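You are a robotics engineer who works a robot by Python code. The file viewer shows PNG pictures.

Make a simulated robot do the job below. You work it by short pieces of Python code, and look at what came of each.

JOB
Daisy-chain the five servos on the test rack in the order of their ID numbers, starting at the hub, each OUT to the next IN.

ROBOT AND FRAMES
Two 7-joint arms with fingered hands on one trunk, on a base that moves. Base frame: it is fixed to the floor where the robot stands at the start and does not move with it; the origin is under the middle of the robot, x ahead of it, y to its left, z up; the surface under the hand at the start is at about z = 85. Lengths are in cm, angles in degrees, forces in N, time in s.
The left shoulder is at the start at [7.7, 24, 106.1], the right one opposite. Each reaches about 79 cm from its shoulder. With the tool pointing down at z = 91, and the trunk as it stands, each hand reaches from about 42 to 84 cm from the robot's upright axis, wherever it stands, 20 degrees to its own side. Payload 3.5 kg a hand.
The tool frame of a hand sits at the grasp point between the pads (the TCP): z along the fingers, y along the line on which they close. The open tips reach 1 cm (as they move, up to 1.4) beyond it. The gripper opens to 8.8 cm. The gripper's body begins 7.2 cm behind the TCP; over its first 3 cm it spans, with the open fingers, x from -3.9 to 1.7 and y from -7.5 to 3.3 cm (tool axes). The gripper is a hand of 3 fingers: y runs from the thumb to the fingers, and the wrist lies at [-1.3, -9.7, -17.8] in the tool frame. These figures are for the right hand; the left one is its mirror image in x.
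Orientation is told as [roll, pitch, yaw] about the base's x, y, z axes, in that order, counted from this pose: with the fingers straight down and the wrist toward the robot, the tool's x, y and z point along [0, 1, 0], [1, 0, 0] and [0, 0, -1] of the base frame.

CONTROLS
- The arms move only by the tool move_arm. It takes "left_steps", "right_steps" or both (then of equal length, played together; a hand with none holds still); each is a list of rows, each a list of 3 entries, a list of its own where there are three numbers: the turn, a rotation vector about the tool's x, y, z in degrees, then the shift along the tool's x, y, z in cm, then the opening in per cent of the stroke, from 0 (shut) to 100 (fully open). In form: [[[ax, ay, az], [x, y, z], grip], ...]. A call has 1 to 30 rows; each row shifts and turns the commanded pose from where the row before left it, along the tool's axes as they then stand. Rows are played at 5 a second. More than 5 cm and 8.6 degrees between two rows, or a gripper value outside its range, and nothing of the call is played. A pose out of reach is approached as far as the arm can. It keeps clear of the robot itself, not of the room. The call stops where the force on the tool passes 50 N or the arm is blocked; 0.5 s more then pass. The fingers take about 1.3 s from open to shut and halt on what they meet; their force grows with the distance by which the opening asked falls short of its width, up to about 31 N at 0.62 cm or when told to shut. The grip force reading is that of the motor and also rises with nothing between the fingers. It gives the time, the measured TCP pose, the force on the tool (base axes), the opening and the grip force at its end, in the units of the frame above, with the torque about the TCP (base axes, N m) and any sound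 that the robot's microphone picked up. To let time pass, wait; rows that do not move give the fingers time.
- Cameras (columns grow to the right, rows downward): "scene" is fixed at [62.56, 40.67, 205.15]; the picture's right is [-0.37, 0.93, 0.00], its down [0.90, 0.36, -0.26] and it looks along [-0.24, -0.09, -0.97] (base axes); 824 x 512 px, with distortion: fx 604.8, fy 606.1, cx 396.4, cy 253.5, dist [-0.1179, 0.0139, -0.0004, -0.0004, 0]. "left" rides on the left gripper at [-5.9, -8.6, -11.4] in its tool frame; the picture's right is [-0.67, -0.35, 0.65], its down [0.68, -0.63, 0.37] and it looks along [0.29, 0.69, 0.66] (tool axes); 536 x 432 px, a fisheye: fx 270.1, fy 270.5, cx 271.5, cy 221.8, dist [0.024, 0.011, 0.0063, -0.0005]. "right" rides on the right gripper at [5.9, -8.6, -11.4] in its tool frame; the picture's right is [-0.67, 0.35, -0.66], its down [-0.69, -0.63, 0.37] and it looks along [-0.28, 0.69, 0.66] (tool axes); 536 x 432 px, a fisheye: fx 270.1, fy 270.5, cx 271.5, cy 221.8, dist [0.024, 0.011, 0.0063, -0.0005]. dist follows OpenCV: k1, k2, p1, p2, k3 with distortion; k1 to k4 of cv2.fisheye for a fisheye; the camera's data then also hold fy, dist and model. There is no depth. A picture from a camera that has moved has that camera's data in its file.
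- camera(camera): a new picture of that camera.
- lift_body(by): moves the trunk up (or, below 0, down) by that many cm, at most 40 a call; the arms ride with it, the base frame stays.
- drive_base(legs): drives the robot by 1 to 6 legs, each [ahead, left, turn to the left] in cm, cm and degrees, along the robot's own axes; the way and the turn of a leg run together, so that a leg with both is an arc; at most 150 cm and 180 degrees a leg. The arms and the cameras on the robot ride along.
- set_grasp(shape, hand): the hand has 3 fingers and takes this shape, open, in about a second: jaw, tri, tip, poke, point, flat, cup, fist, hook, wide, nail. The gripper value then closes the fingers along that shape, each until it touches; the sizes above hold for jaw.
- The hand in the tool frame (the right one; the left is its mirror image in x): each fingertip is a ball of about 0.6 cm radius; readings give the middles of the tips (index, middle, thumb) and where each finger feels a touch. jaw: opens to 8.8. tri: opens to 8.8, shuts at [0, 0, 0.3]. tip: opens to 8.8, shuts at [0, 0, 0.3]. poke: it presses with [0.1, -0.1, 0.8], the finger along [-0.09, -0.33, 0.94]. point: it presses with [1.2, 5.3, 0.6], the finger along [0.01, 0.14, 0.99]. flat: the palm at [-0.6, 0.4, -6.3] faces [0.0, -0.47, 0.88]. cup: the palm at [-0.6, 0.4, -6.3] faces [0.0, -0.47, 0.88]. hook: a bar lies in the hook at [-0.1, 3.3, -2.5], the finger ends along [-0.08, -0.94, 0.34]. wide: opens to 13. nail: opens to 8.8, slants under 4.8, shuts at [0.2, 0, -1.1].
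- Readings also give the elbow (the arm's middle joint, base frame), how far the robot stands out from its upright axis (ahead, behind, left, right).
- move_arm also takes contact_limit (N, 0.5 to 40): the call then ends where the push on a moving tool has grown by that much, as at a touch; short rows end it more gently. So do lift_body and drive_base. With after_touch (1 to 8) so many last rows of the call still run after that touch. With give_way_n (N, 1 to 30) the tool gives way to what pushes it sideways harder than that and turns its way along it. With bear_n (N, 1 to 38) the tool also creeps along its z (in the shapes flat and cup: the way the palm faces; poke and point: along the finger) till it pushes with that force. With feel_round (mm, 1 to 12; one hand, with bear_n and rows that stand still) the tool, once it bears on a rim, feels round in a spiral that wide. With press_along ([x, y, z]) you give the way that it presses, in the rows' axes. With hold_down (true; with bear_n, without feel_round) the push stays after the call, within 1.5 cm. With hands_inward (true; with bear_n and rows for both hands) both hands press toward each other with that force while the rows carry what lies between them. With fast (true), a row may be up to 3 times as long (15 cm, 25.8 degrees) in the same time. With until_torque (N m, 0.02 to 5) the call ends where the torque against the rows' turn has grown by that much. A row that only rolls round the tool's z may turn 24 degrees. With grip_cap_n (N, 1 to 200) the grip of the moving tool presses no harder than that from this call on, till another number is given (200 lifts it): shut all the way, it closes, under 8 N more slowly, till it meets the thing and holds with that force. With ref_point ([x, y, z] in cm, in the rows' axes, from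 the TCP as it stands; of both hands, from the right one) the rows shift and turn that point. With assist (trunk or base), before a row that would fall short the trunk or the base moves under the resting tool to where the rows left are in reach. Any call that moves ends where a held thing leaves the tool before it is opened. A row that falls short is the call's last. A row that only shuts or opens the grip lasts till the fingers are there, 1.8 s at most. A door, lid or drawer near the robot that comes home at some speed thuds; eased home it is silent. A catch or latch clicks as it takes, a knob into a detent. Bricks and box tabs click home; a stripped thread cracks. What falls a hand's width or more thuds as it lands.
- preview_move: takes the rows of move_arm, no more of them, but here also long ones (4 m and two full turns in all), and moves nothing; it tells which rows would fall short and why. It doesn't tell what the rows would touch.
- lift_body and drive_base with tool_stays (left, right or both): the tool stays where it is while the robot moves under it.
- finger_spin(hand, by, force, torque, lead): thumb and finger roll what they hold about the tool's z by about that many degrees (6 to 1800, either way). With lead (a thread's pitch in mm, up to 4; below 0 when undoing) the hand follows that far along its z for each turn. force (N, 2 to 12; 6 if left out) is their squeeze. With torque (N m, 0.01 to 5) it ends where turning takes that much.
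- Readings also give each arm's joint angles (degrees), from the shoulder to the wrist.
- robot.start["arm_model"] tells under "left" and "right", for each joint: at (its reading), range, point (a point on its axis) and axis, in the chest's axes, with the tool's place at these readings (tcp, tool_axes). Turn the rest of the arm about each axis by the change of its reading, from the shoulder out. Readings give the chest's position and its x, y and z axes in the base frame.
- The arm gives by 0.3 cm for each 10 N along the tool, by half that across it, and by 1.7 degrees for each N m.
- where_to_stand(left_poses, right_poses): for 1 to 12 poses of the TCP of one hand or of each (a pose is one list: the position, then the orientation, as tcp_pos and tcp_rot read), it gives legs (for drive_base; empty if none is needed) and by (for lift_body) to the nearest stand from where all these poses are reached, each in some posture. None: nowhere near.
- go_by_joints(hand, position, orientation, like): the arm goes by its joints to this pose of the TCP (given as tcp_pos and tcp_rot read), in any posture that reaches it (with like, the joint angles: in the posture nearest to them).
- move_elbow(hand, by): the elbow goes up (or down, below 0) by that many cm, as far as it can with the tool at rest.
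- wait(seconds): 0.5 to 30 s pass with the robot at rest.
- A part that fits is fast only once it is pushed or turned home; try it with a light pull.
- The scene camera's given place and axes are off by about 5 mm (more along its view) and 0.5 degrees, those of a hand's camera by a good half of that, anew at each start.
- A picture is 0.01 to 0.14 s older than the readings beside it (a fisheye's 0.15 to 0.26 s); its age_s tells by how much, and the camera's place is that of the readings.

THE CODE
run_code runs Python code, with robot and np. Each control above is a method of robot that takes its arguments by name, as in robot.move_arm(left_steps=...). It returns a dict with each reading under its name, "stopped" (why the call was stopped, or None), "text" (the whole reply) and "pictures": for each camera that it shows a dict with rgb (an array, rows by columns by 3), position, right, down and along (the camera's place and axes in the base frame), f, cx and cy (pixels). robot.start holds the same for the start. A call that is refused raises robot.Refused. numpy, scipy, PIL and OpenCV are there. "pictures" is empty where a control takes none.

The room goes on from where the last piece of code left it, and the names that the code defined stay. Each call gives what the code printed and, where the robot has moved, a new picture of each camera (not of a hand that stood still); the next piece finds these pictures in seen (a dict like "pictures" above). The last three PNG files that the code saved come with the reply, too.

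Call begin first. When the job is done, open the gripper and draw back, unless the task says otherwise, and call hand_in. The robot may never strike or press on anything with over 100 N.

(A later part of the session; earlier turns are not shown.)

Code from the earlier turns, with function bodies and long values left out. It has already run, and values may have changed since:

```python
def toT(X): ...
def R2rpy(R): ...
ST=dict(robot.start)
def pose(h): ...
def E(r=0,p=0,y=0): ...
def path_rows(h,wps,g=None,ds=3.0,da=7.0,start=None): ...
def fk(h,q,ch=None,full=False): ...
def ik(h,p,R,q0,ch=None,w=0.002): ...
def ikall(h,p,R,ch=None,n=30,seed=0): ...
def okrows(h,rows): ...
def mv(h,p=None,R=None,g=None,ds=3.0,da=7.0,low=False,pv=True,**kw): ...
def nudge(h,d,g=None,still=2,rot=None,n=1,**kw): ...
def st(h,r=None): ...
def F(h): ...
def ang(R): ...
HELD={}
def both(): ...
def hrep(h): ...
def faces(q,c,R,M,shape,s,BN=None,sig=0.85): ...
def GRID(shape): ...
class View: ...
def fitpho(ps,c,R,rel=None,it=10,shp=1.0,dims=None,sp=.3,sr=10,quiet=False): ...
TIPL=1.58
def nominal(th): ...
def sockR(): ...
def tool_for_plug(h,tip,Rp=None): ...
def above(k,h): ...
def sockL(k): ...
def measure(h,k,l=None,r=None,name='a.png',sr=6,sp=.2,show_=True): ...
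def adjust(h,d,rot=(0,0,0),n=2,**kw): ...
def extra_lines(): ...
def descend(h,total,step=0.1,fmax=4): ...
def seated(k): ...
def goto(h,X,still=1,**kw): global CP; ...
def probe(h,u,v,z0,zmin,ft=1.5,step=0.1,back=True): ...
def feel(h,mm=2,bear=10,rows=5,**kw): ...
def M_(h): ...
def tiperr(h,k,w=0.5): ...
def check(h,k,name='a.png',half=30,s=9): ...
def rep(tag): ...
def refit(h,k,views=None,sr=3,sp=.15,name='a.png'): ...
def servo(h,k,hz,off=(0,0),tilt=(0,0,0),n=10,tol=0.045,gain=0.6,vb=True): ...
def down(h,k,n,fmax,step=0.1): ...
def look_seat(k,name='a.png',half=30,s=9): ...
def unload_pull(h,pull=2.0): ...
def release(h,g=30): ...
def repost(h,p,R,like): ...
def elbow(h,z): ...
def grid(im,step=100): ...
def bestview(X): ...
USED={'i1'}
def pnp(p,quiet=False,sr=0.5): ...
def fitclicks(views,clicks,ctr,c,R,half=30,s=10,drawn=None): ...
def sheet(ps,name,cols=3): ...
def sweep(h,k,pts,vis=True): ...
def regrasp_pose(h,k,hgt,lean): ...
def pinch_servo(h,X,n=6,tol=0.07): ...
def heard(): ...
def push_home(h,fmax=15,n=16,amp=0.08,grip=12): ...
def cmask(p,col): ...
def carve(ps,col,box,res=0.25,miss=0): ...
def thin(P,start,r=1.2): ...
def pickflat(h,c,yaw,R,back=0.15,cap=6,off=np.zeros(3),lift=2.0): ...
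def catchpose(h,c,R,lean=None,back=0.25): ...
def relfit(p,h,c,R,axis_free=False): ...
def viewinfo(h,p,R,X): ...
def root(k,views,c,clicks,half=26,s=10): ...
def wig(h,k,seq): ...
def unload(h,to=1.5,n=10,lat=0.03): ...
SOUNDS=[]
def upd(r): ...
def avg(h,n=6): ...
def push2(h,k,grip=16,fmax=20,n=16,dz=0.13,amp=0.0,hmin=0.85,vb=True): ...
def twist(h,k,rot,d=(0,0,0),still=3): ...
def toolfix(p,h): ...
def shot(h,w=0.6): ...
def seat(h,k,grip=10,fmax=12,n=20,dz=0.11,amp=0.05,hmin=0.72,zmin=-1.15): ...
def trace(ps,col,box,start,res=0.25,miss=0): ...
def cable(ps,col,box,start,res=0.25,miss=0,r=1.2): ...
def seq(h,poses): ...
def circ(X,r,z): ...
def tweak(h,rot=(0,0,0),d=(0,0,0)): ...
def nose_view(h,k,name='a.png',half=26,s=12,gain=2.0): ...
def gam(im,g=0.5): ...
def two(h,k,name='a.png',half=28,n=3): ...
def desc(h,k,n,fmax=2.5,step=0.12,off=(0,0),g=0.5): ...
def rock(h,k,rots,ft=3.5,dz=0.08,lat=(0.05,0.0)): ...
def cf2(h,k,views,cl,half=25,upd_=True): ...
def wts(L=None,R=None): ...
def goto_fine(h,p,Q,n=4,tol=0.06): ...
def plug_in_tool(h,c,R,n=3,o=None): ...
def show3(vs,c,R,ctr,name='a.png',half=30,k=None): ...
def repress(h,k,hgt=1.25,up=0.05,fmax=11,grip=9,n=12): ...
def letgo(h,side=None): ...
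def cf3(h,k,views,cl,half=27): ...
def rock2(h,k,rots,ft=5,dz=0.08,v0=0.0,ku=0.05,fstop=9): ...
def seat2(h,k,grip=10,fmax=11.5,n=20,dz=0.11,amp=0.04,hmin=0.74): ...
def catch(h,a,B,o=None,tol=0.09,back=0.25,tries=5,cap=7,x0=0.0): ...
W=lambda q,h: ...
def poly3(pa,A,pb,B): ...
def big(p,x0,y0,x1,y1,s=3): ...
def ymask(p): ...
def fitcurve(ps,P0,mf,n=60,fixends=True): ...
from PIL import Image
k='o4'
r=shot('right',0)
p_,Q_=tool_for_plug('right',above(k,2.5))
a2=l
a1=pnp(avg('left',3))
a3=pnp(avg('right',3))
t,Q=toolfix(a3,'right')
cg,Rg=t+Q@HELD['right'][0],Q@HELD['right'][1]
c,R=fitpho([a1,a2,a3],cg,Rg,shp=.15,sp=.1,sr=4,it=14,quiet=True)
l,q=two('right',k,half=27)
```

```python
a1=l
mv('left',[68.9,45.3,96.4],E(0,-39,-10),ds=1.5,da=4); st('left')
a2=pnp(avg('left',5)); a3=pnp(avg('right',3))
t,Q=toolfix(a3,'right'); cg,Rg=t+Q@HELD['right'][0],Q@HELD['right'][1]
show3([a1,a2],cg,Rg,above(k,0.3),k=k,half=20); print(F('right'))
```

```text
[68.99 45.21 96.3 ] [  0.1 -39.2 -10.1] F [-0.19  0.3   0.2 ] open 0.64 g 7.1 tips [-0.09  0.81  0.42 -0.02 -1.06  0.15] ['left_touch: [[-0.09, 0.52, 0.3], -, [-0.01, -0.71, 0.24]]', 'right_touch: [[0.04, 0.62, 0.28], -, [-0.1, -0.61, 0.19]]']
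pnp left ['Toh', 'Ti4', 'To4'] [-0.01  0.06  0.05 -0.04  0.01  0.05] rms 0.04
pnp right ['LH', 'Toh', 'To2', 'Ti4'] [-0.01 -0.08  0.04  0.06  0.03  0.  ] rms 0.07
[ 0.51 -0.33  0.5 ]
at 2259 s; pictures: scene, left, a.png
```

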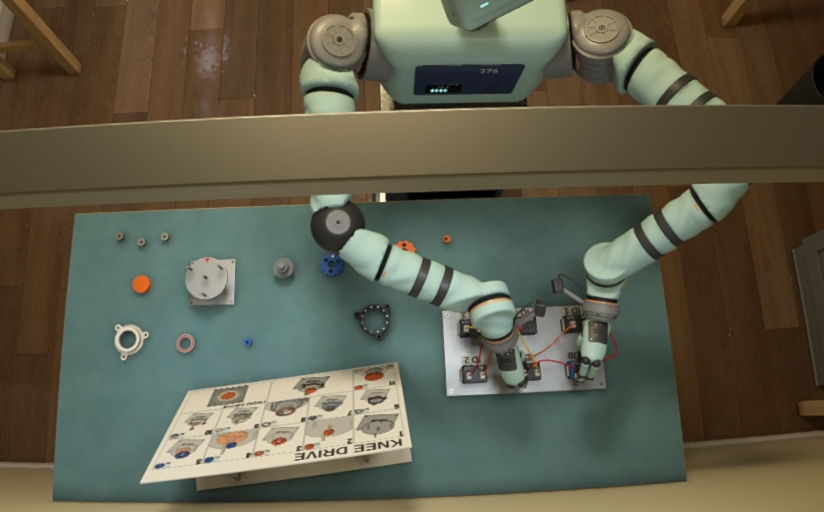

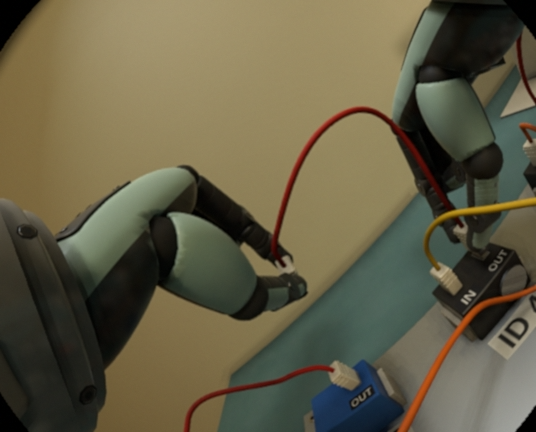

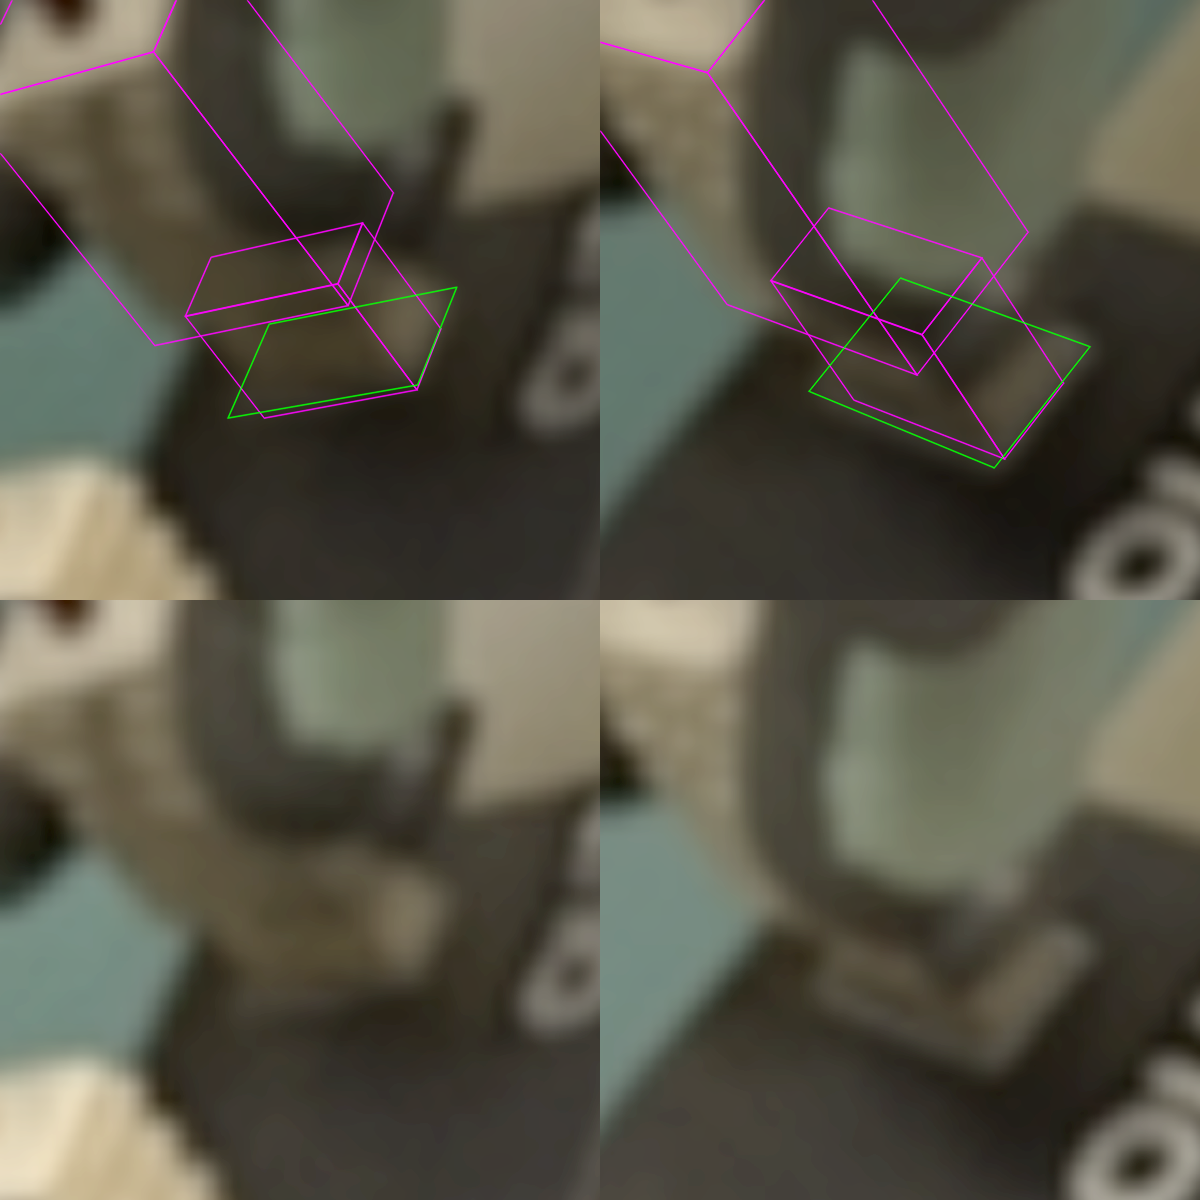

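```python
desc('right',k,3,fmax=3.0,off=(0.04,0.0),step=.08,g=.5)
l,q=two('right',k,half=27)
```

```text
tip [ 0.03 -0.09 -0.19] F [-0.12  0.33  2.92]
tip [ 0.04  0.02 -0.24] F [-0.32  0.52  3.32]
tip [ 0.04  0.02 -0.24] [0.09 0.16 0.06] F [-0.48  0.65  3.2 ]
at 2262 s; pictures: scene, a.png
```

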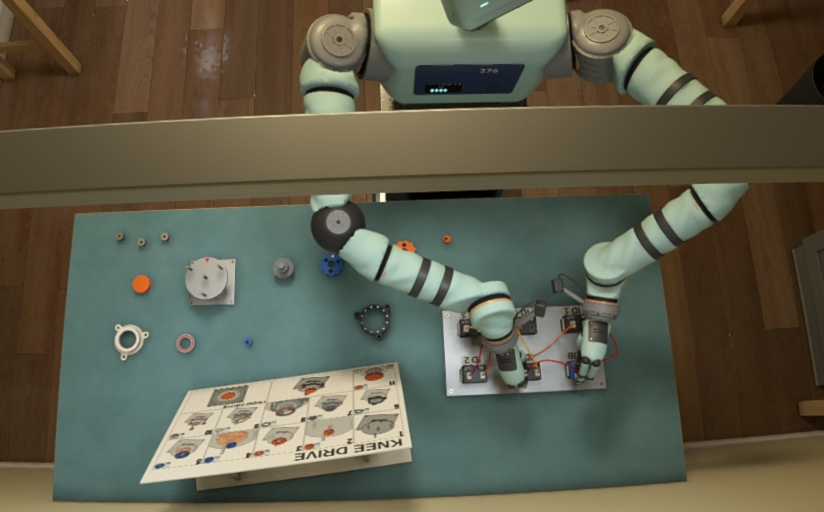

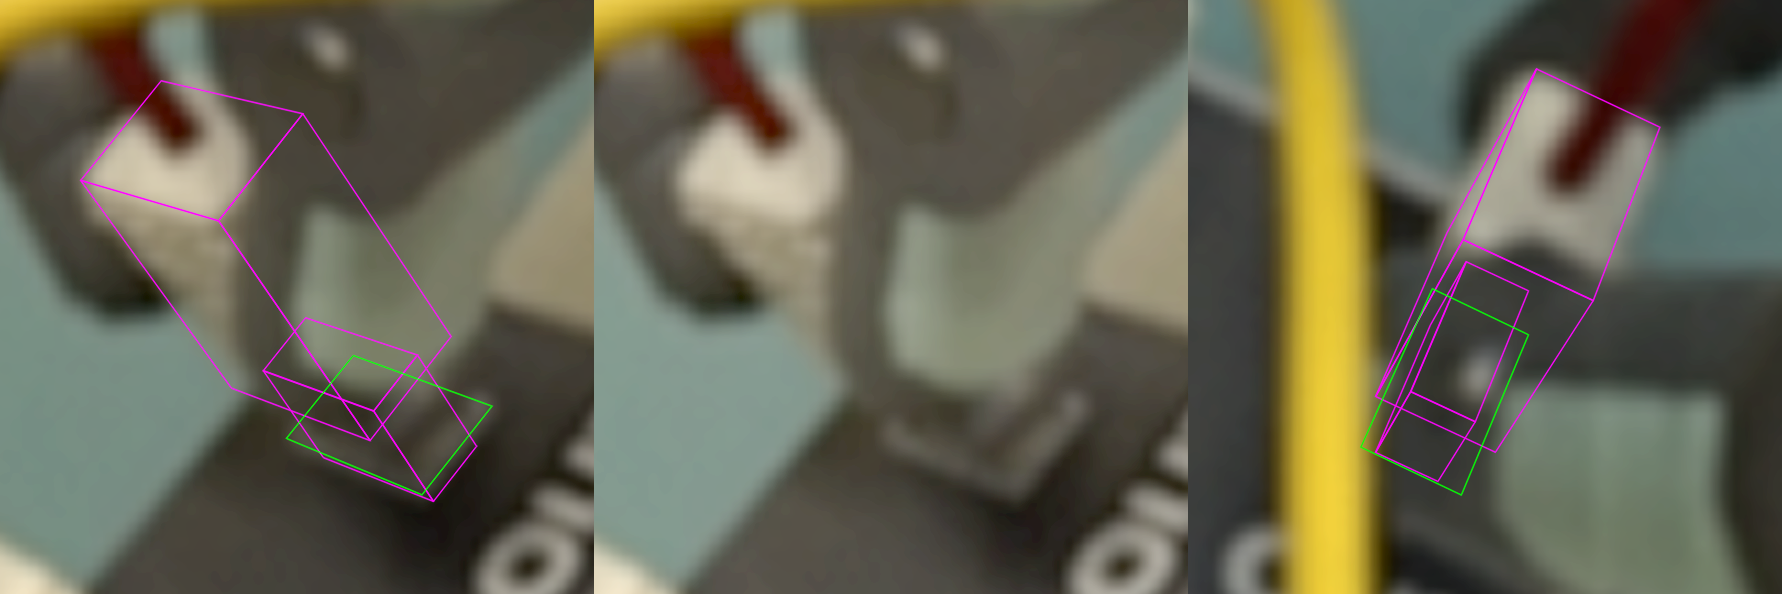

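```python
nudge('right',[0,0,0],still=1,grip_cap_n=8)
rock2('right',k,[(0,0,2),(0,0,-2),(0,-1.5,-2),(0,1.5,2),(0,1.5,0),(0,-1.5,0)],ft=5,v0=0)
l,q=two('right',k,half=27)
```

```text
(0, 0, 2) tip [ 0.05  0.01 -0.28] [0.1 0.1 2.1] F [-0.01  0.45  3.04]
(0, 0, -2) tip [-0.04 -0.01 -0.32] [-0.   0.2  0.3] F [0.64 0.02 3.98]
(0, -1.5, -2) tip [-0.02 -0.02 -0.36] [-0.  -1.3 -1.7] F [0.9  0.33 5.47]
(0, 1.5, 2) tip [ 0.   -0.02 -0.38] [ 0.1 -0.   0. ] F [0.35 0.42 4.81]
(0, 1.5, 0) tip [-0.05  0.01 -0.36] [0.1 1.4 0. ] F [0.52 0.22 4.39]
(0, -1.5, 0) tip [-0.01 -0.   -0.45] [ 0.1  0.  -0. ] F [-0.    0.42  5.56]
tip [-0.01  0.   -0.46] [ 0.14  0.01 -0.  ] F [0.01 0.76 4.4 ]
at 2270 s; pictures: scene, a.png
```

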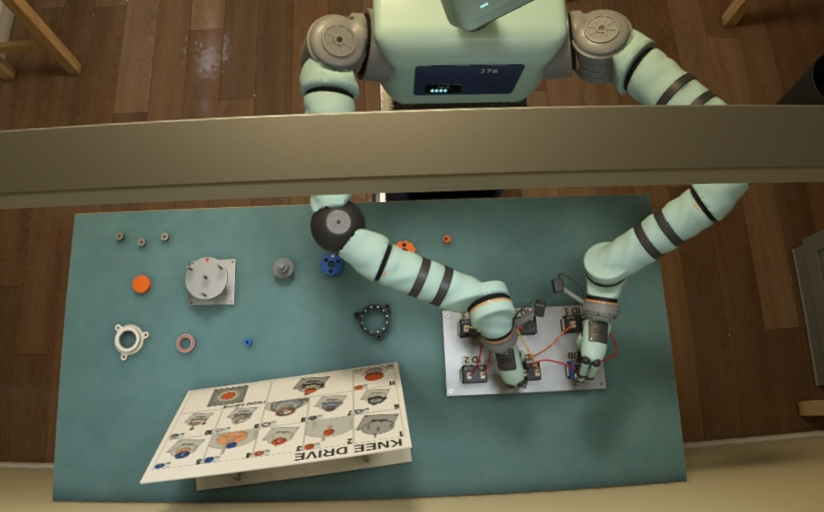

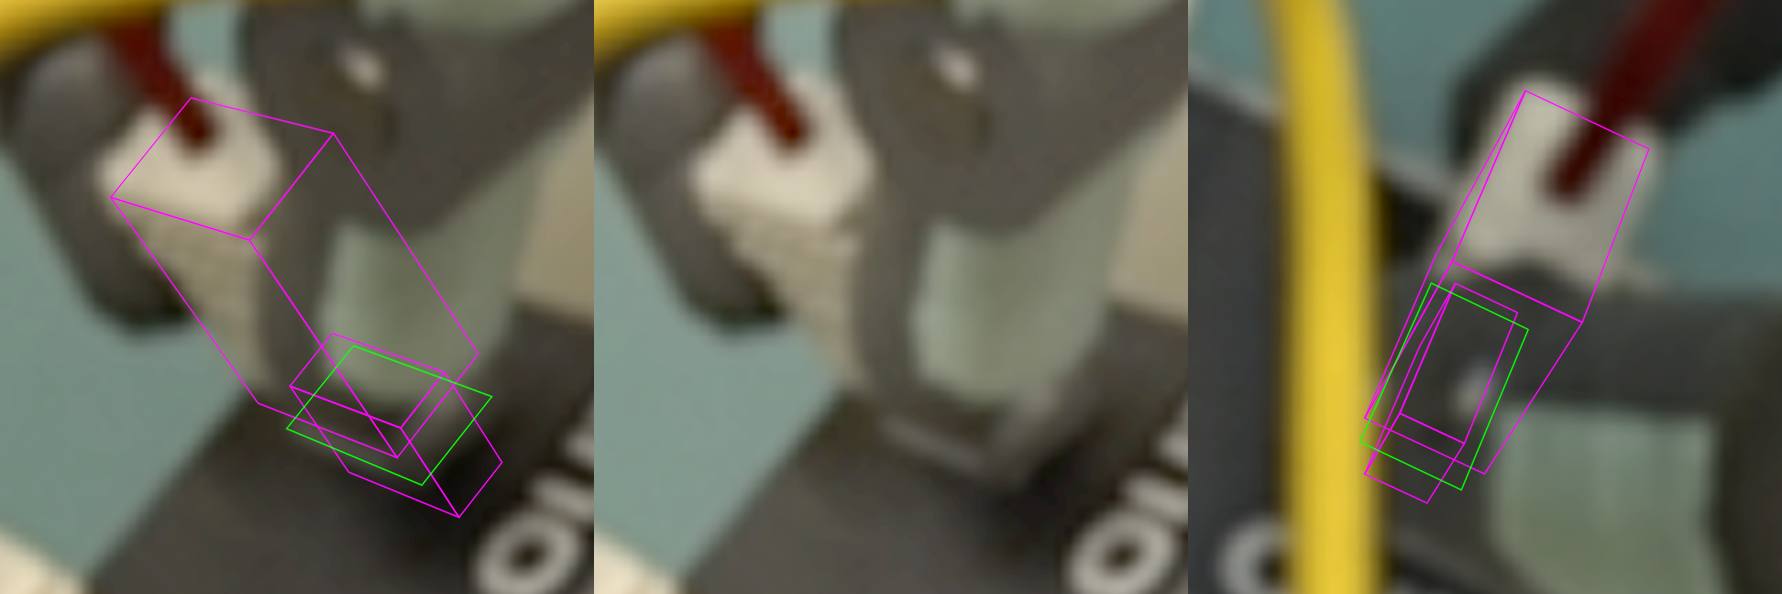

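```python
tweak('right',d=(0,0,0.15)); USED.add(k)
ok=seat2('right',k); print(ok,SOUNDS[-3:])
look_seat(k,half=28,s=10)
```

```text
0 tip [ 0.    0.01 -0.35] pinch h 1.28 F [0.12 0.27 6.27] open 1.05
1 tip [-0.    0.03 -0.42] pinch h 1.21 F [0.14 0.81 6.89] open 1.05
2 tip [-0.06  0.07 -0.49] pinch h 1.14 F [1.12 0.74 8.1 ] open 1.04
3 tip [ 0.02 -0.02 -0.56] pinch h 1.07 F [0.11 0.63 9.21] open 1.02
4 tip [ 0.02  0.01 -0.61] pinch h 1.02 F [ 0.6   0.83 10.  ] open 1.02
*** ['heard: snap']
5 tip [ 0.06 -0.08 -0.87] pinch h 0.76 F [-1.48  0.92  6.76] open 1.03
6 tip [ 0.01 -0.06 -0.89] pinch h 0.74 F [1.02 0.29 8.02] open 1.03
True [(1980.0, ['heard: snap']), (2035.3, ['heard: snap']), (2276.5, ['heard: snap'])]
pnp left ['Toh', 'Ti4'] [-0.02 -0.01 -0.04  0.01  0.   -0.02] rms 0.02
at 2278 s; pictures: scene, right, a.png
```

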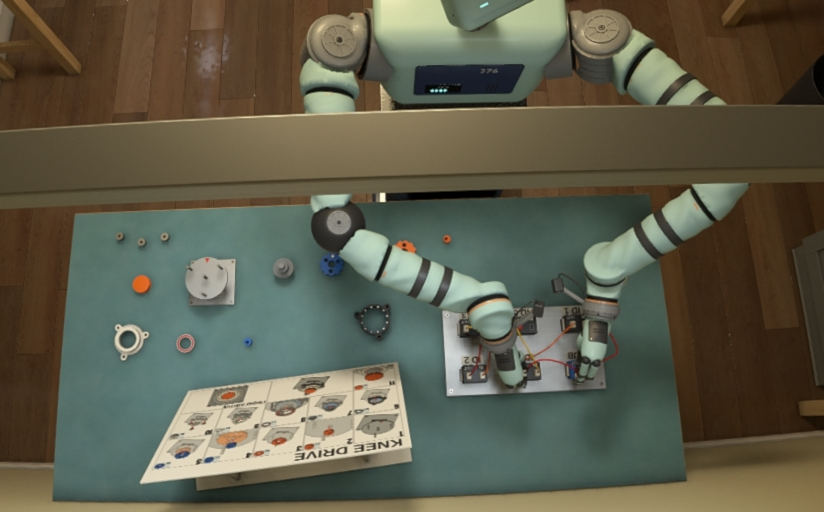

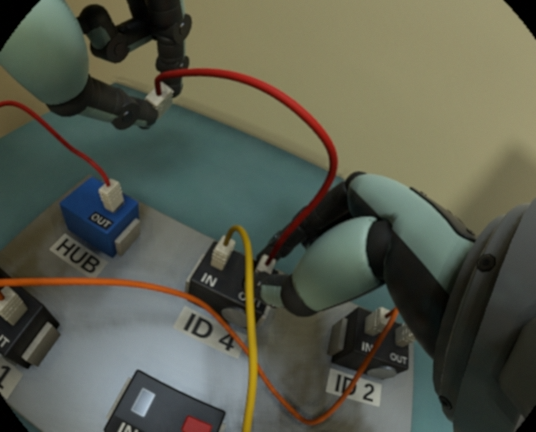

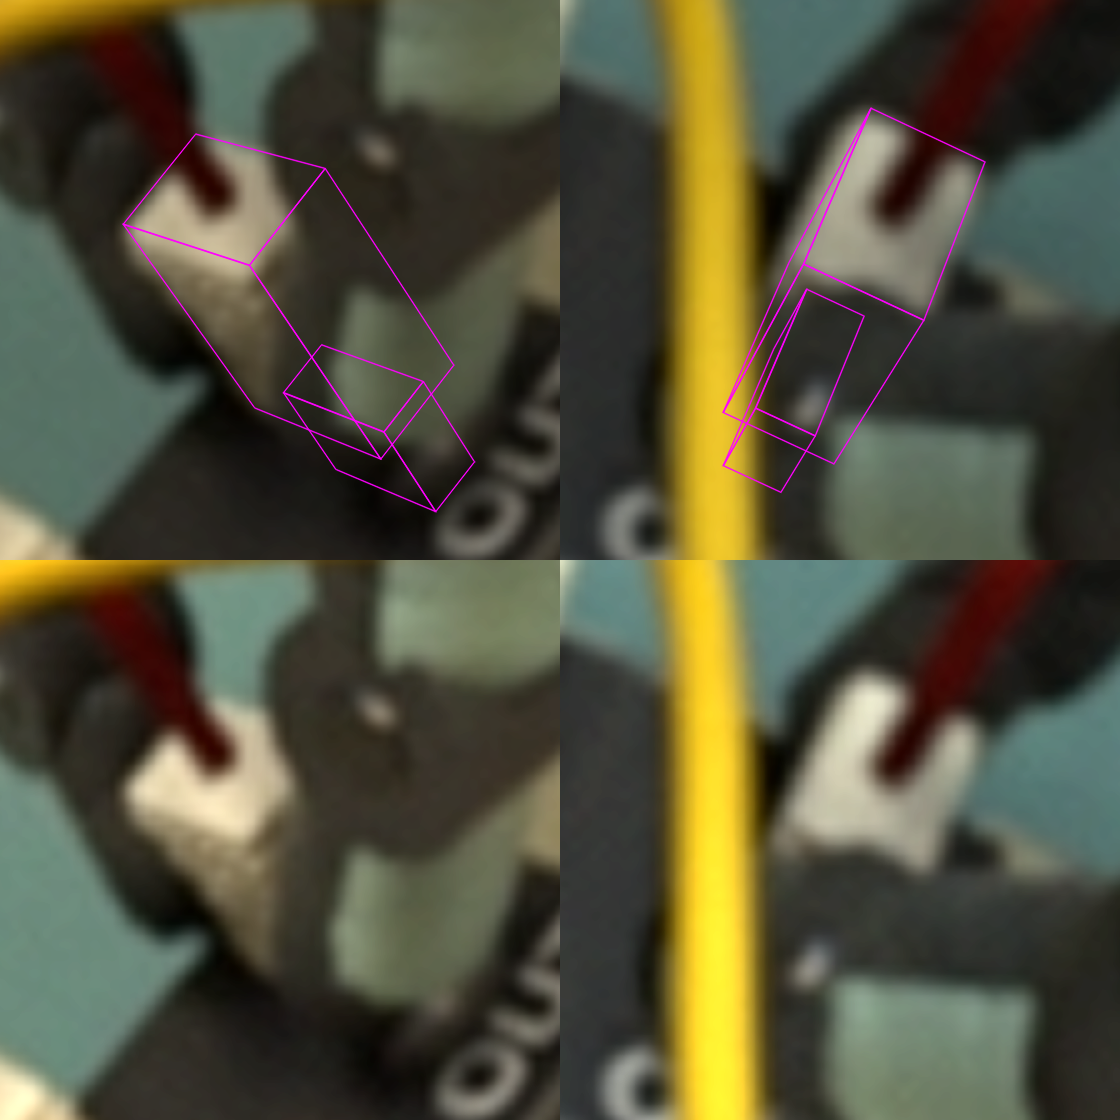

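```python
unload('right',to=4); nudge('right',[0,0,0],g=30,still=4); print(F('right'),ST['right_opening'])
t,Q=pose('right'); mv('right',t+[0,-1.2,1.5],ds=1,low=True); print(F('right')); mv('right',t+[0,-2.5,4.5],ds=1.5,low=True); print(F('right')); mv('right',t+[0,-4,9],ds=2); st('right')
look_seat(k,half=28,s=10)
```

```text
[0.19 0.48 5.66]; [-0.04  0.3   3.17]; 
[-0.04  0.11  1.65] 2.7
[-1.02  0.66 -0.2 ]
[ 0.3  -0.57  0.4 ]
[67.33 32.22 98.72] [25.4 -2.  -2.3] F [ 0.19 -0.3   0.8 ] open 2.59 g 0.1 tips [ 0.02  1.92  0.3  -0.05 -1.99  0.42] ['left_touch: [[-0.04, 0.47, 0.35], -, [0.03, -0.75, 0.28]]']
at 2285 s; pictures: scene, right, a.png
```

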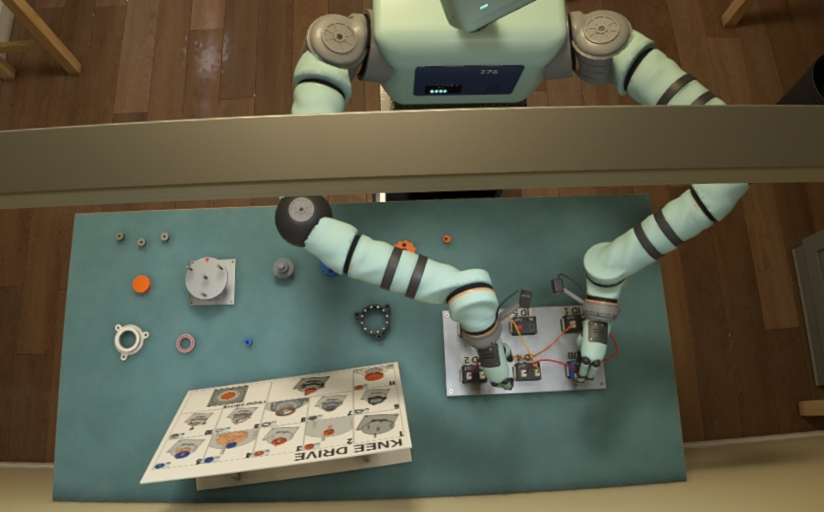

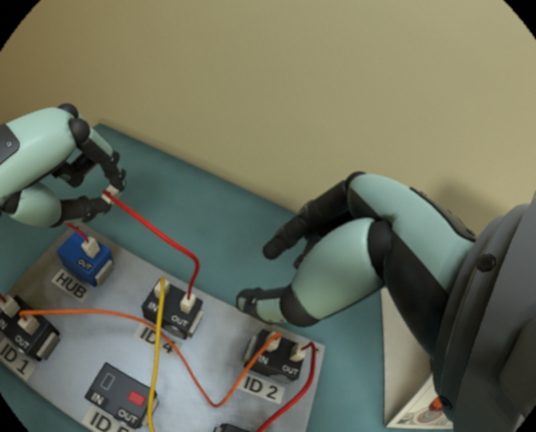

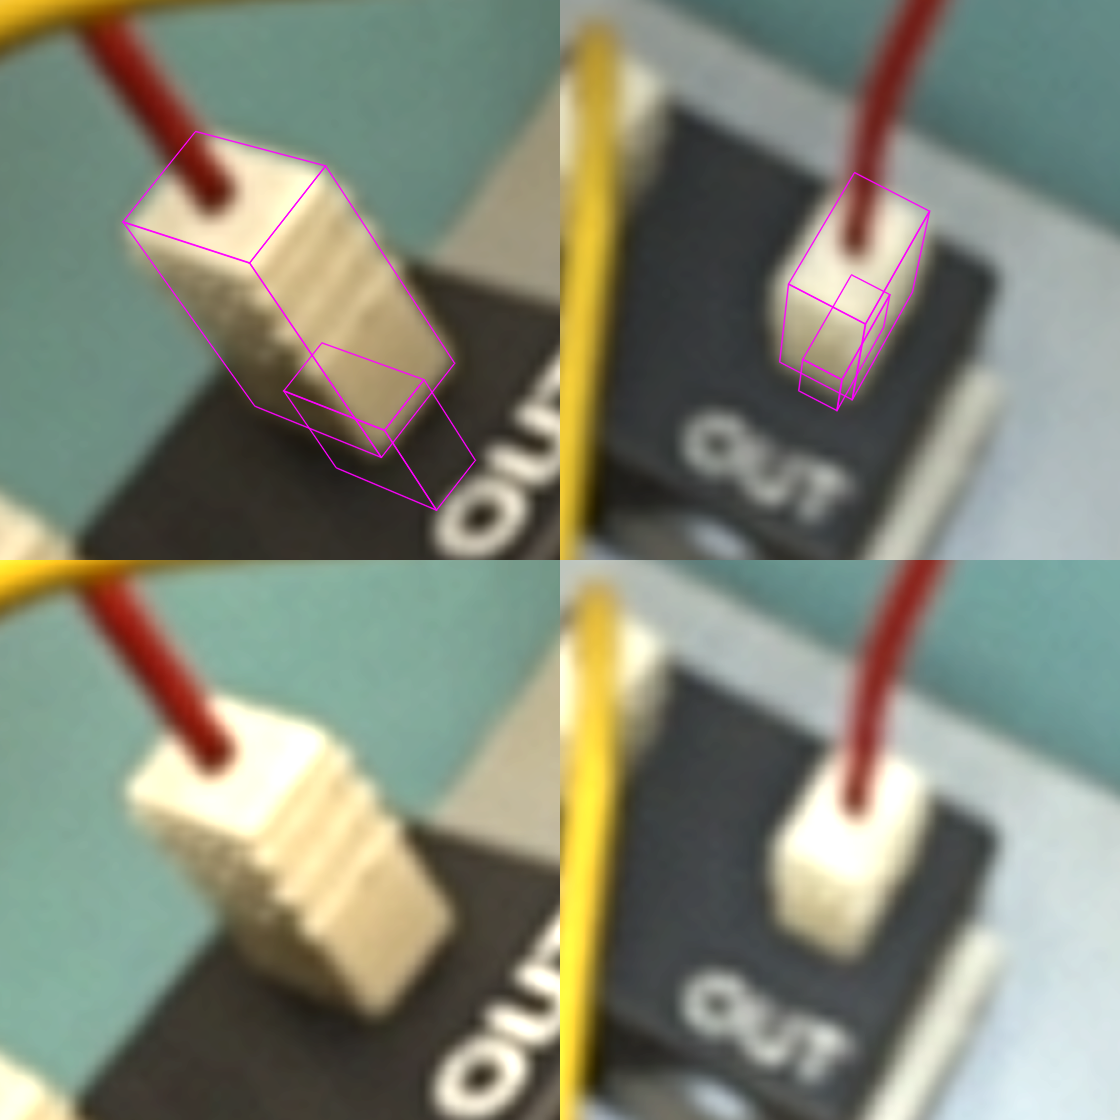

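```python
k='i5'; Xs=above(k,0.5)
for p,e in [((60.9,30.2,100.5),(0,-48,42)),((60.5,31,100),(0,-48,20)),((60.9,30.5,100.5),(0,-42,42)),((60.5,31,100),(0,-42,18))]:
    viewinfo('right',p,E(*e),Xs)
mv('right',[65,30,103],E(15,-15,12),g=8,ds=2,da=5)
mv('right',[60.9,30.2,102],E(0,-42,40),ds=2,da=5); st('right'); print(toT(ST['right_elbow']))
```

```text
cam [ 46.4  25.1 101.7] dist 22.4 px [ 71. 287.] exit [-0.77 -0.12  0.63]
cam [ 45.1  31.7 101.2] dist 19.5 px [ 55. 299.] exit [-0.75  0.18  0.63]
cam [ 46.5  25.5 103.2] dist 22.9 px [ 81. 280.] exit [-0.71 -0.07  0.7 ]
cam [ 45.3  32.3 102.7] dist 20.1 px [ 61. 292.] exit [-0.68  0.23  0.7 ]
[ 60.7   30.21 101.99] [ -0.5 -42.3  40.4] F [-0.17 -0.14 -0.1 ] open 0.47 g 0.1 tips [ 0.09  0.87  0.38  0.02 -1.09  0.31] ['left_touch: [[-0.15, 0.48, 0.3], -, [-0.07, -0.69, 0.22]]']
[ 40.43 -10.76 111.82]
at 2289 s; pictures: scene, right
```

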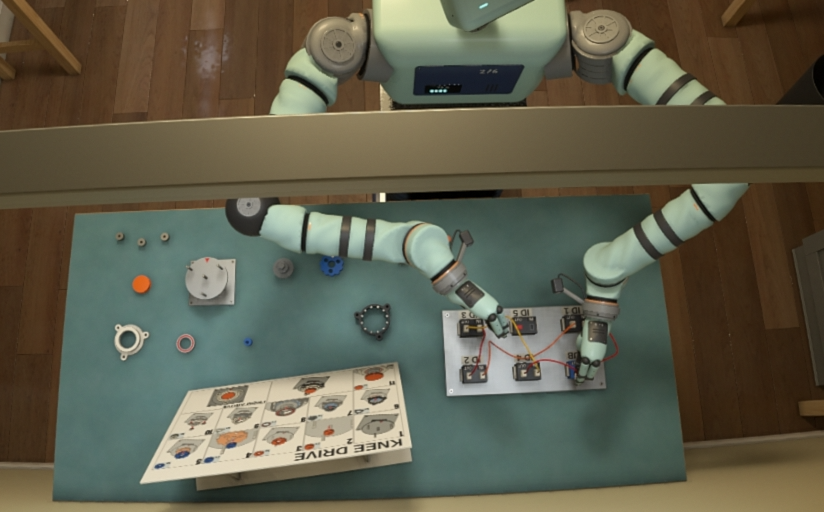

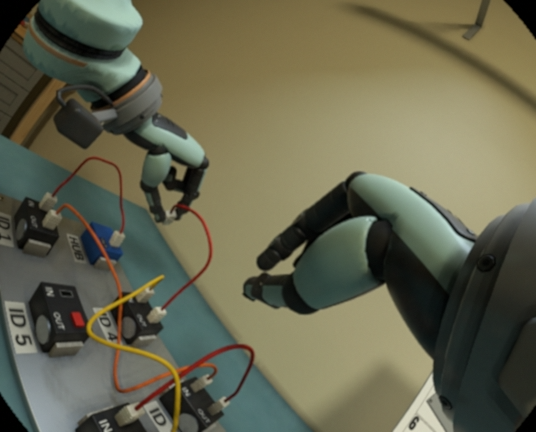

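```python
mv('left',[65,44,99.5],E(-12,-20,-5),ds=1.5,da=4); st('left')
p_,Q_=tool_for_plug('left',above(k,6)); print(p_,R2rpy(Q_))
mv('left',p_,Q_,ds=1.2,da=4); st('left'); print(toT(ST['left_elbow']))
l=shot('left',0.5);r=shot('right',0)
Image.fromarray(np.hstack([l['rgb'],r['rgb']])).save('a.png')
```

```text
Traceback (most recent call last):
  File "code360", line 1, in <module>
    mv('left',[65,44,99.5],E(-12,-20,-5),ds=1.5,da=4); st('left')
    ~~^^^^^^^^^^^^^^^^^^^^^^^^^^^^^^^^^^^^^^^^^^^^^^^
  File "code28", line 10, in mv
    if not ok: raise RuntimeError('preview: '+t)
               ^^^^^^^^^^^^^^^^^^^^^^^^^^^^^^^^^
RuntimeError: preview: left hand would fall short: row 6 (row 6: joint 3, 5 at its end (1 is at the shoulder); short by 1.0 cm and 4.0 degrees; another posture of the arm reaches the last pose; with assist the robot looks for a place from which the rows are in reach)
at 2289 s; pictures: scene
```

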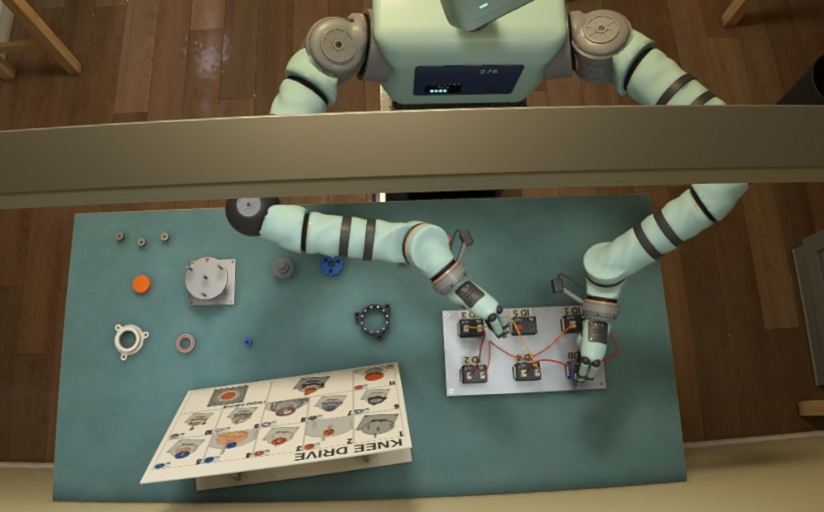

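```python
print(ST['left_joint angles'],toT(ST['left_elbow']))
for j in robot.start['arm_model']['left']['joints'] if 'joints' in robot.start['arm_model']['left'] else []: print(j['range'])
p_,Q_=tool_for_plug('left',above(k,6))
for wp in [[([65,44,99.5],E(-12,-20,-5))],[([65,44,99.5],E(-12,-22,-20))],[([66,44,99.5],E(-5,-35,-30)),([62,42,99.5],E(-18,-15,-15))],[([65,44,99.5],E(-25,-25,-10))],[]]:
    rows=path_rows('left',[(np.array(a,float),b) for a,b in wp]+[(p_,Q_)],None,2.5,6); print(len(rows),okrows('left',rows))
```

```text
[102.4, 63.9, -117.8, 109.5, 152.3, 60.0, -66.5] [ 36.77  67.56 122.38]
9 (False, 'left hand would fall short: row 4, 6 (row 4: joint 3, 5 at its end (1 is at the shoulder); short by 1.3 cm and 5.0 degrees; another posture of the arm reaches the last pose; with assist the robot looks for a place from which the rows are in reach)')
11 (False, 'left hand would fall short: row 10 (row 10: joint 3, 5 at its end (1 is at the shoulder); short by 0.8 cm and 3.0 degrees; another posture of the arm reaches the last pose; with assist the robot looks for a place from which the rows are in reach)')
13 (False, 'left hand would fall short: row 12, 13 (row 12: joint 3, 5 at its end (1 is at the shoulder); short by 0.7 cm and 3.0 degrees; another posture of the arm reaches the last pose; with assist the robot looks for a place from which the rows are in reach)')
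10 (False, 'left hand would fall short: row 10 (row 10: joint 3, 5 at its end (1 is at the shoulder); short by 1.8 cm and 6.0 degrees; another posture of the arm reaches the last pose; with assist the robot looks for a place from which the rows are in reach)')
8 (False, 'left hand would fall short: row 5, 7 (row 5: joint 3, 5 at its end (1 is at the shoulder); short by 1.6 cm and 6.0 degrees; another posture of the arm reaches the last pose; with assist the robot looks for a place from which the rows are in reach)')
at 2289 s; pictures: scene
```

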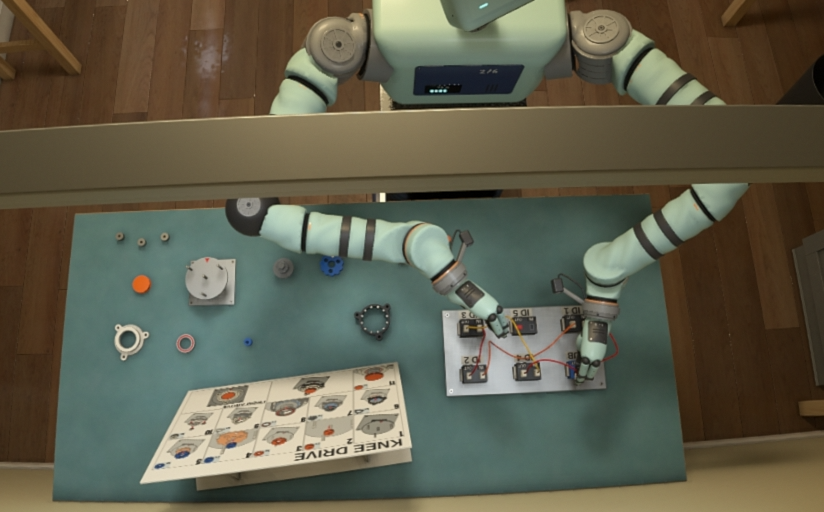

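```python
am=robot.start['arm_model']['left']; print(am.keys() if isinstance(am,dict) else type(am)); print(am)
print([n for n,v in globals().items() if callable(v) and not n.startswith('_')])
print({k_:v for k_,v in ST.items() if 'chest' in k_})
```

```text
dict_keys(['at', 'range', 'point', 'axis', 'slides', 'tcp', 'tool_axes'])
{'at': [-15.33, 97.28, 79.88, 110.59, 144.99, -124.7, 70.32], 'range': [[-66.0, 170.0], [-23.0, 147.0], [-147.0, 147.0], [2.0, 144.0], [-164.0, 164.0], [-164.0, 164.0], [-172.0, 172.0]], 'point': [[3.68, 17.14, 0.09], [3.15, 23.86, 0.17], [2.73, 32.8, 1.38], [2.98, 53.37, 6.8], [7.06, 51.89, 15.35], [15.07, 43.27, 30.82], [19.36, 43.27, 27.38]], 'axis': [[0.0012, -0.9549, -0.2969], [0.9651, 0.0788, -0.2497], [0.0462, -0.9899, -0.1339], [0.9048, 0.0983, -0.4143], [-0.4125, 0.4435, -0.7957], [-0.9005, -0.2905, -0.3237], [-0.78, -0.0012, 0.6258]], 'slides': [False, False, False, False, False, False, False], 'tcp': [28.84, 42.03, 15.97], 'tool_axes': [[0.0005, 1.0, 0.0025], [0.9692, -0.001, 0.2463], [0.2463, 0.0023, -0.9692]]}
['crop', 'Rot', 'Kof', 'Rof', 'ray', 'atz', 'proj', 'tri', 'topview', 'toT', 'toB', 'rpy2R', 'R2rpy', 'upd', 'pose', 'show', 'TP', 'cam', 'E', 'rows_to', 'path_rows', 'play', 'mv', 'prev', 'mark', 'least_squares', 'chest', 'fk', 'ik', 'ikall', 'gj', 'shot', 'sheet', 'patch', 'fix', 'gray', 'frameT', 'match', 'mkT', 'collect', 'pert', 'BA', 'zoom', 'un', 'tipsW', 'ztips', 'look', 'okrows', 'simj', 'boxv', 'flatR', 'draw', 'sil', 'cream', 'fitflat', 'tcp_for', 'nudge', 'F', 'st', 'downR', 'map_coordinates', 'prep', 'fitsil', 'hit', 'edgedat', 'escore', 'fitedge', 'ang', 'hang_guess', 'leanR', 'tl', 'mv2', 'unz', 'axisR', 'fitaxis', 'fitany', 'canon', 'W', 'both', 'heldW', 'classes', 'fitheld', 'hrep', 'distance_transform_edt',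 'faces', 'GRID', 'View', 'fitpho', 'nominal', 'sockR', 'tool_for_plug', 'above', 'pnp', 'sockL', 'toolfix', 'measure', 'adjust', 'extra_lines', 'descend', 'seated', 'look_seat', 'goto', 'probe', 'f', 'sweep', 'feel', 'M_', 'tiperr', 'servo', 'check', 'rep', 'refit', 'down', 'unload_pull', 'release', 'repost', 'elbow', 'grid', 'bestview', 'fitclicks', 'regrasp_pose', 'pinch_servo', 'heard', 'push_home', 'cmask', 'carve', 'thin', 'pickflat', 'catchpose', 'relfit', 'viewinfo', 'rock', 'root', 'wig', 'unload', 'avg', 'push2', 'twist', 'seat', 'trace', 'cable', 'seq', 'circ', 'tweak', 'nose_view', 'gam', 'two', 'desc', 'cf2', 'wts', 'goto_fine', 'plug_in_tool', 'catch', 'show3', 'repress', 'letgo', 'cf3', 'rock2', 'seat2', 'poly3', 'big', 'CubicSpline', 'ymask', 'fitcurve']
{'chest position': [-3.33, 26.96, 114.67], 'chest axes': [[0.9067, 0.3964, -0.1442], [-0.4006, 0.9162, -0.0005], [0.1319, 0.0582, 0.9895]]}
at 2289 s; pictures: none, as the robot has not moved
```

```python
np.set_printoptions(suppress=True,linewidth=170)
pt,Qt=tool_for_plug('left',above(k,-0.5))
for nm,(pp,QQ) in {'target':(pt,Qt),'now':pose('left')}.items():
    out=ikall('left',pp,QQ,n=70); print(nm)
    for m,q,e in sorted(out,key=lambda o:(np.sign(o[1][5]),o[2][2])):
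        if q[2]<20: print(round(m),q.round(),e.round())
```

```text
target
25 [  32.    2.    7.  112.   59. -115.   59.] [27. 49. 88.]
26 [  32.    3.    6.  112.   59. -114.   60.] [27. 50. 88.]
21 [  33.   -2.   10.  112.   57. -117.   56.] [27. 47. 88.]
31 [  31.    8.    2.  112.   61. -111.   63.] [27. 53. 88.]
17 [  33.   -6.   13.  112.   55. -119.   53.] [27. 46. 88.]
32 [  31.   11.   -0.  112.   62. -109.   65.] [27. 54. 88.]
32 [  32.   18.   -5.  112.   64. -104.   69.] [27. 57. 89.]
32 [  32.   20.   -6.  112.   65. -103.   70.] [27. 58. 89.]
32 [ 33.  26. -11. 112.  66. -98.  73.] [28. 61. 91.]
32 [ 35.  36. -19. 112.  67. -89.  78.] [29. 65. 94.]
32 [ 37.  41. -24. 112.  68. -84.  81.] [29. 67. 96.]
32 [ 43.  50. -34. 112.  68. -74.  85.] [ 30.  69. 100.]
31 [ 44.  52. -36. 113.  67. -72.  86.] [ 31.  70. 100.]
31 [ 47.  55. -41. 113.  67. -68.  88.] [ 31.  71. 102.]
31 [ 47.  56. -42. 113.  67. -68.  89.] [ 31.  71. 103.]
31 [ 48.  56. -42. 113.  67. -68.  89.] [ 31.  71. 103.]
31 [ 49.  57. -44. 113.  67. -67.  89.] [ 31.  71. 103.]
31 [ 53.  60. -50. 113.  66. -62.  92.] [ 32.  71. 105.]
31 [ 57.  62. -55. 113.  65. -58.  94.] [ 32.  72. 107.]
31 [ 59.  63. -58. 113.  64. -57.  95.] [ 33.  72. 108.]
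31 [ 60.  64. -60. 113.  64. -56.  96.] [ 33.  72. 109.]
31 [ 62.  65. -63. 113.  63. -54.  97.] [ 33.  72. 110.]
30 [ 68.  67. -70. 114.  62. -50. 100.] [ 33.  72. 112.]
30 [ 69.  67. -71. 114.  61. -49. 101.] [ 34.  72. 112.]
30 [ 70.  67. -73. 114.  61. -48. 102.] [ 34.  72. 112.]
30 [ 73.  68. -77. 114.  60. -46. 103.] [ 34.  72. 113.]
30 [ 74.  68. -78. 114.  59. -46. 104.] [ 34.  72. 114.]
30 [ 77.  68. -82. 114.  58. -44. 106.] [ 34.  71. 115.]
30 [ 77.  68. -82. 114.  58. -44. 106.] [ 34.  71. 115.]
30 [ 84.  68. -91. 114.  54. -40. 111.] [ 35.  71. 117.]
30 [ 84.  68. -91. 114.  54. -40. 111.] [ 35.  71. 117.]
30 [  91.   68. -100.  114.   50.  -36.  117.] [ 36.  70. 119.]
30 [  93.   68. -103.  114.   48.  -34.  119.] [ 36.  70. 120.]
27 [ 106.   64. -120.  113.   35.  -27.  137.] [ 37.  67. 124.]
6 [  39.   44.  -27.  112. -158.   81. -144.] [30. 68. 97.]
10 [  43.   51.  -34.  113. -154.   74. -136.] [ 30.  69. 100.]
15 [  50.   58.  -46.  113. -149.   65. -125.] [ 32.  71. 104.]
17 [  54.   61.  -51.  113. -147.   61. -120.] [ 32.  72. 106.]
18 [  59.   64.  -59.  113. -146.   56. -114.] [ 33.  72. 108.]
18 [  60.   64.  -59.  113. -146.   56. -114.] [ 33.  72. 108.]
18 [  60.   64.  -60.  113. -146.   56. -113.] [ 33.  72. 109.]
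18 [  60.   64.  -60.  113. -146.   56. -113.] [ 33.  72. 109.]
19 [  64.   65.  -65.  113. -145.   53. -109.] [ 33.  72. 110.]
19 [  76.   68.  -80.  114. -145.   45.  -98.] [ 34.  71. 114.]
18 [  85.   68.  -93.  114. -146.   39.  -88.] [ 35.  71. 117.]
17 [  87.   68.  -94.  114. -147.   38.  -87.] [ 35.  71. 118.]
16 [  91.   68. -101.  114. -148.   35.  -81.] [ 36.  70. 119.]
10 [ 100.   66. -113.  114. -154.   30.  -68.] [ 36.  68. 122.]
8 [ 103.   65. -116.  113. -156.   29.  -64.] [ 37.  68. 123.]
0 [ 110.   62. -125.  113. -164.   26.  -49.] [ 37.  66. 125.]
0 [ 110.   62. -125.  113. -164.   26.  -49.] [ 37.  66. 125.]
0 [ 124.   49. -147.  112.  159.   24.    2.] [ 39.  59. 130.]
now
23 [ 33.  -0.  11. 107.  29. -65.   5.] [27. 48. 88.]
29 [ 32.   6.   6. 107.  29. -63.  13.] [27. 52. 88.]
20 [ 34.  -3.  14. 107.  30. -66.   1.] [27. 47. 88.]
18 [ 34.  -5.  15. 107.  30. -66.  -0.] [27. 46. 88.]
17 [ 35.  -6.  16. 107.  30. -66.  -2.] [27. 46. 88.]
15 [ 35.  -8.  18. 107.  30. -67.  -4.] [27. 45. 88.]
36 [ 32.  13.   1. 107.  28. -62.  21.] [27. 55. 88.]
36 [ 32.  13.   1. 107.  28. -62.  21.] [27. 55. 88.]
37 [ 32.  15.  -1. 107.  28. -61.  23.] [27. 56. 89.]
37 [ 32.  16.  -2. 107.  28. -61.  25.] [27. 56. 89.]
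37 [ 32.  18.  -4. 107.  27. -60.  27.] [27. 57. 89.]
37 [ 32.  22.  -7. 107.  27. -59.  32.] [28. 59. 90.]
37 [ 33.  25.  -9. 107.  26. -59.  36.] [28. 60. 90.]
37 [ 33.  25.  -9. 107.  26. -59.  36.] [28. 60. 91.]
37 [ 34.  30. -13. 107.  25. -58.  42.] [28. 62. 92.]
37 [ 34.  32. -15. 107.  25. -57.  44.] [28. 63. 92.]
37 [ 34.  33. -16. 107.  24. -57.  46.] [28. 64. 93.]
37 [ 34.  33. -16. 107.  24. -57.  46.] [28. 64. 93.]
37 [ 34.  33. -16. 107.  24. -57.  47.] [28. 64. 93.]
37 [ 34.  33. -16. 107.  24. -57.  47.] [28. 64. 93.]
37 [ 35.  34. -17. 107.  24. -57.  48.] [29. 64. 93.]
37 [ 38.  43. -26. 107.  21. -55.  62.] [29. 67. 96.]
37 [ 39.  44. -27. 107.  21. -55.  62.] [29. 67. 97.]
37 [ 41.  48. -32. 107.  20. -54.  69.] [30. 69. 99.]
37 [ 42.  49. -33. 107.  19. -54.  71.] [30. 69. 99.]
36 [ 43.  50. -35. 108.  19. -54.  73.] [ 30.  69. 100.]
36 [ 44.  51. -36. 108.  18. -54.  74.] [ 30.  70. 100.]
36 [ 44.  52. -37. 108.  18. -54.  75.] [ 31.  70. 100.]
36 [ 49.  57. -45. 108.  16. -54.  84.] [ 31.  71. 103.]
36 [ 55.  61. -54. 108.  14. -54.  93.] [ 32.  71. 106.]
36 [ 55.  61. -54. 108.  14. -54.  94.] [ 32.  72. 106.]
36 [ 57.  62. -57. 108.  13. -54.  96.] [ 32.  72. 107.]
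36 [ 57.  62. -57. 108.  13. -54.  97.] [ 32.  72. 107.]
36 [ 58.  62. -58. 108.  13. -54.  97.] [ 33.  72. 107.]
36 [ 58.  63. -59. 108.  13. -54.  98.] [ 33.  72. 108.]
36 [ 61.  64. -63. 108.  12. -54. 102.] [ 33.  72. 109.]
36 [ 62.  64. -64. 108.  12. -54. 103.] [ 33.  72. 109.]
36 [ 65.  65. -68. 108.  11. -54. 106.] [ 33.  72. 110.]
35 [ 68.  66. -72. 109.  10. -54. 109.] [ 34.  72. 111.]
35 [ 75.  67. -82. 109.   8. -55. 118.] [ 34.  71. 114.]
35 [ 76.  67. -83. 109.   8. -55. 119.] [ 35.  71. 114.]
0 [  59.   63.  -60.  108.  164.   54. -109.] [ 33.  72. 108.]
0 [  59.   63.  -60.  108.  164.   54. -109.] [ 33.  72. 108.]
0 [  59.   63.  -60.  108.  164.   54. -109.] [ 33.  72. 108.]
5 [ 75.  67. -81. 109. 159.  55. -92.] [ 34.  71. 114.]
2 [ 120.   50. -145.  108.  148.   65.  -42.] [ 39.  60. 128.]
at 2289 s; pictures: none, as the robot has not moved
```

```python
q0=np.array(ST['left_joint angles']); p0=pose('left')[0]
p_,Q_=tool_for_plug('left',above(k,8))
for like in ([93,68,-103,114,48,-34,119],[77,68,-82,114,58,-44,106]):
    q1,e=ik('left',p_,Q_,like); print(q1.round(),e)
    for s_ in np.linspace(0,1,11):
        q=q0+(q1-q0)*s_; p,R,pts=fk('left',q,full=True); print(round(s_,1),p.round(1),R2rpy(R).round(),q[4:].round())
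```

```text
[ 107.   73. -105.  117.   70.  -36.  107.] 0.0013879816374888405
0.0 [68.6 45.  96.7] [  0. -39. -10.] [152.  60. -66.]
0.1 [67.4 40.5 98.7] [-13. -40. -11.] [144.  50. -49.]
0.2 [ 65.2  36.9 100. ] [-24. -39. -14.] [136.  41. -32.]
0.3 [ 62.5  34.3 100.7] [-32. -34. -17.] [127.  31. -14.]
0.4 [ 59.8  32.7 100.8] [-37. -28. -21.] [119.  22.   3.]
0.5 [ 57.5  32.1 100.4] [-39. -21. -24.] [111.  12.  20.]
0.6 [55.9 32.5 99.6] [-39. -13. -25.] [103.   2.  38.]
0.7 [55.1 33.5 98.8] [-38.  -6. -23.] [94. -7. 55.]
0.8 [55.4 35.  98.2] [-34.  -0. -18.] [ 86. -17.  72.]
0.9 [56.6 36.9 98.1] [-31.   2. -10.] [ 78. -27.  90.]
1.0 [58.6 39.1 98.8] [-28.   1.  -0.] [ 70. -36. 107.]
[ 87.  74. -80. 117.  75. -49. 101.] 0.000722669127549415
0.0 [68.6 45.  96.7] [  0. -39. -10.] [152.  60. -66.]
0.1 [67.1 39.9 98.4] [-14. -40. -12.] [145.  49. -50.]
0.2 [64.7 35.8 99.7] [-26. -38. -14.] [137.  38. -33.]
0.3 [ 61.8  33.  100.5] [-34. -34. -18.] [129.  27. -16.]
0.4 [ 58.9  31.3 100.7] [-39. -28. -23.] [122.  16.   0.]
0.5 [ 56.5  30.7 100.4] [-41. -21. -26.] [114.   5.  17.]
0.6 [54.9 31.1 99.7] [-41. -13. -28.] [106.  -6.  34.]
0.7 [54.3 32.3 98.9] [-39.  -6. -26.] [ 98. -16.  51.]
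0.8 [54.8 34.1 98.2] [-36.  -0. -20.] [ 91. -27.  67.]
0.9 [56.3 36.3 98.1] [-31.   2. -11.] [ 83. -38.  84.]
1.0 [58.6 39.1 98.8] [-28.   1.  -0.] [ 75. -49. 101.]
at 2289 s; pictures: none, as the robot has not moved
```

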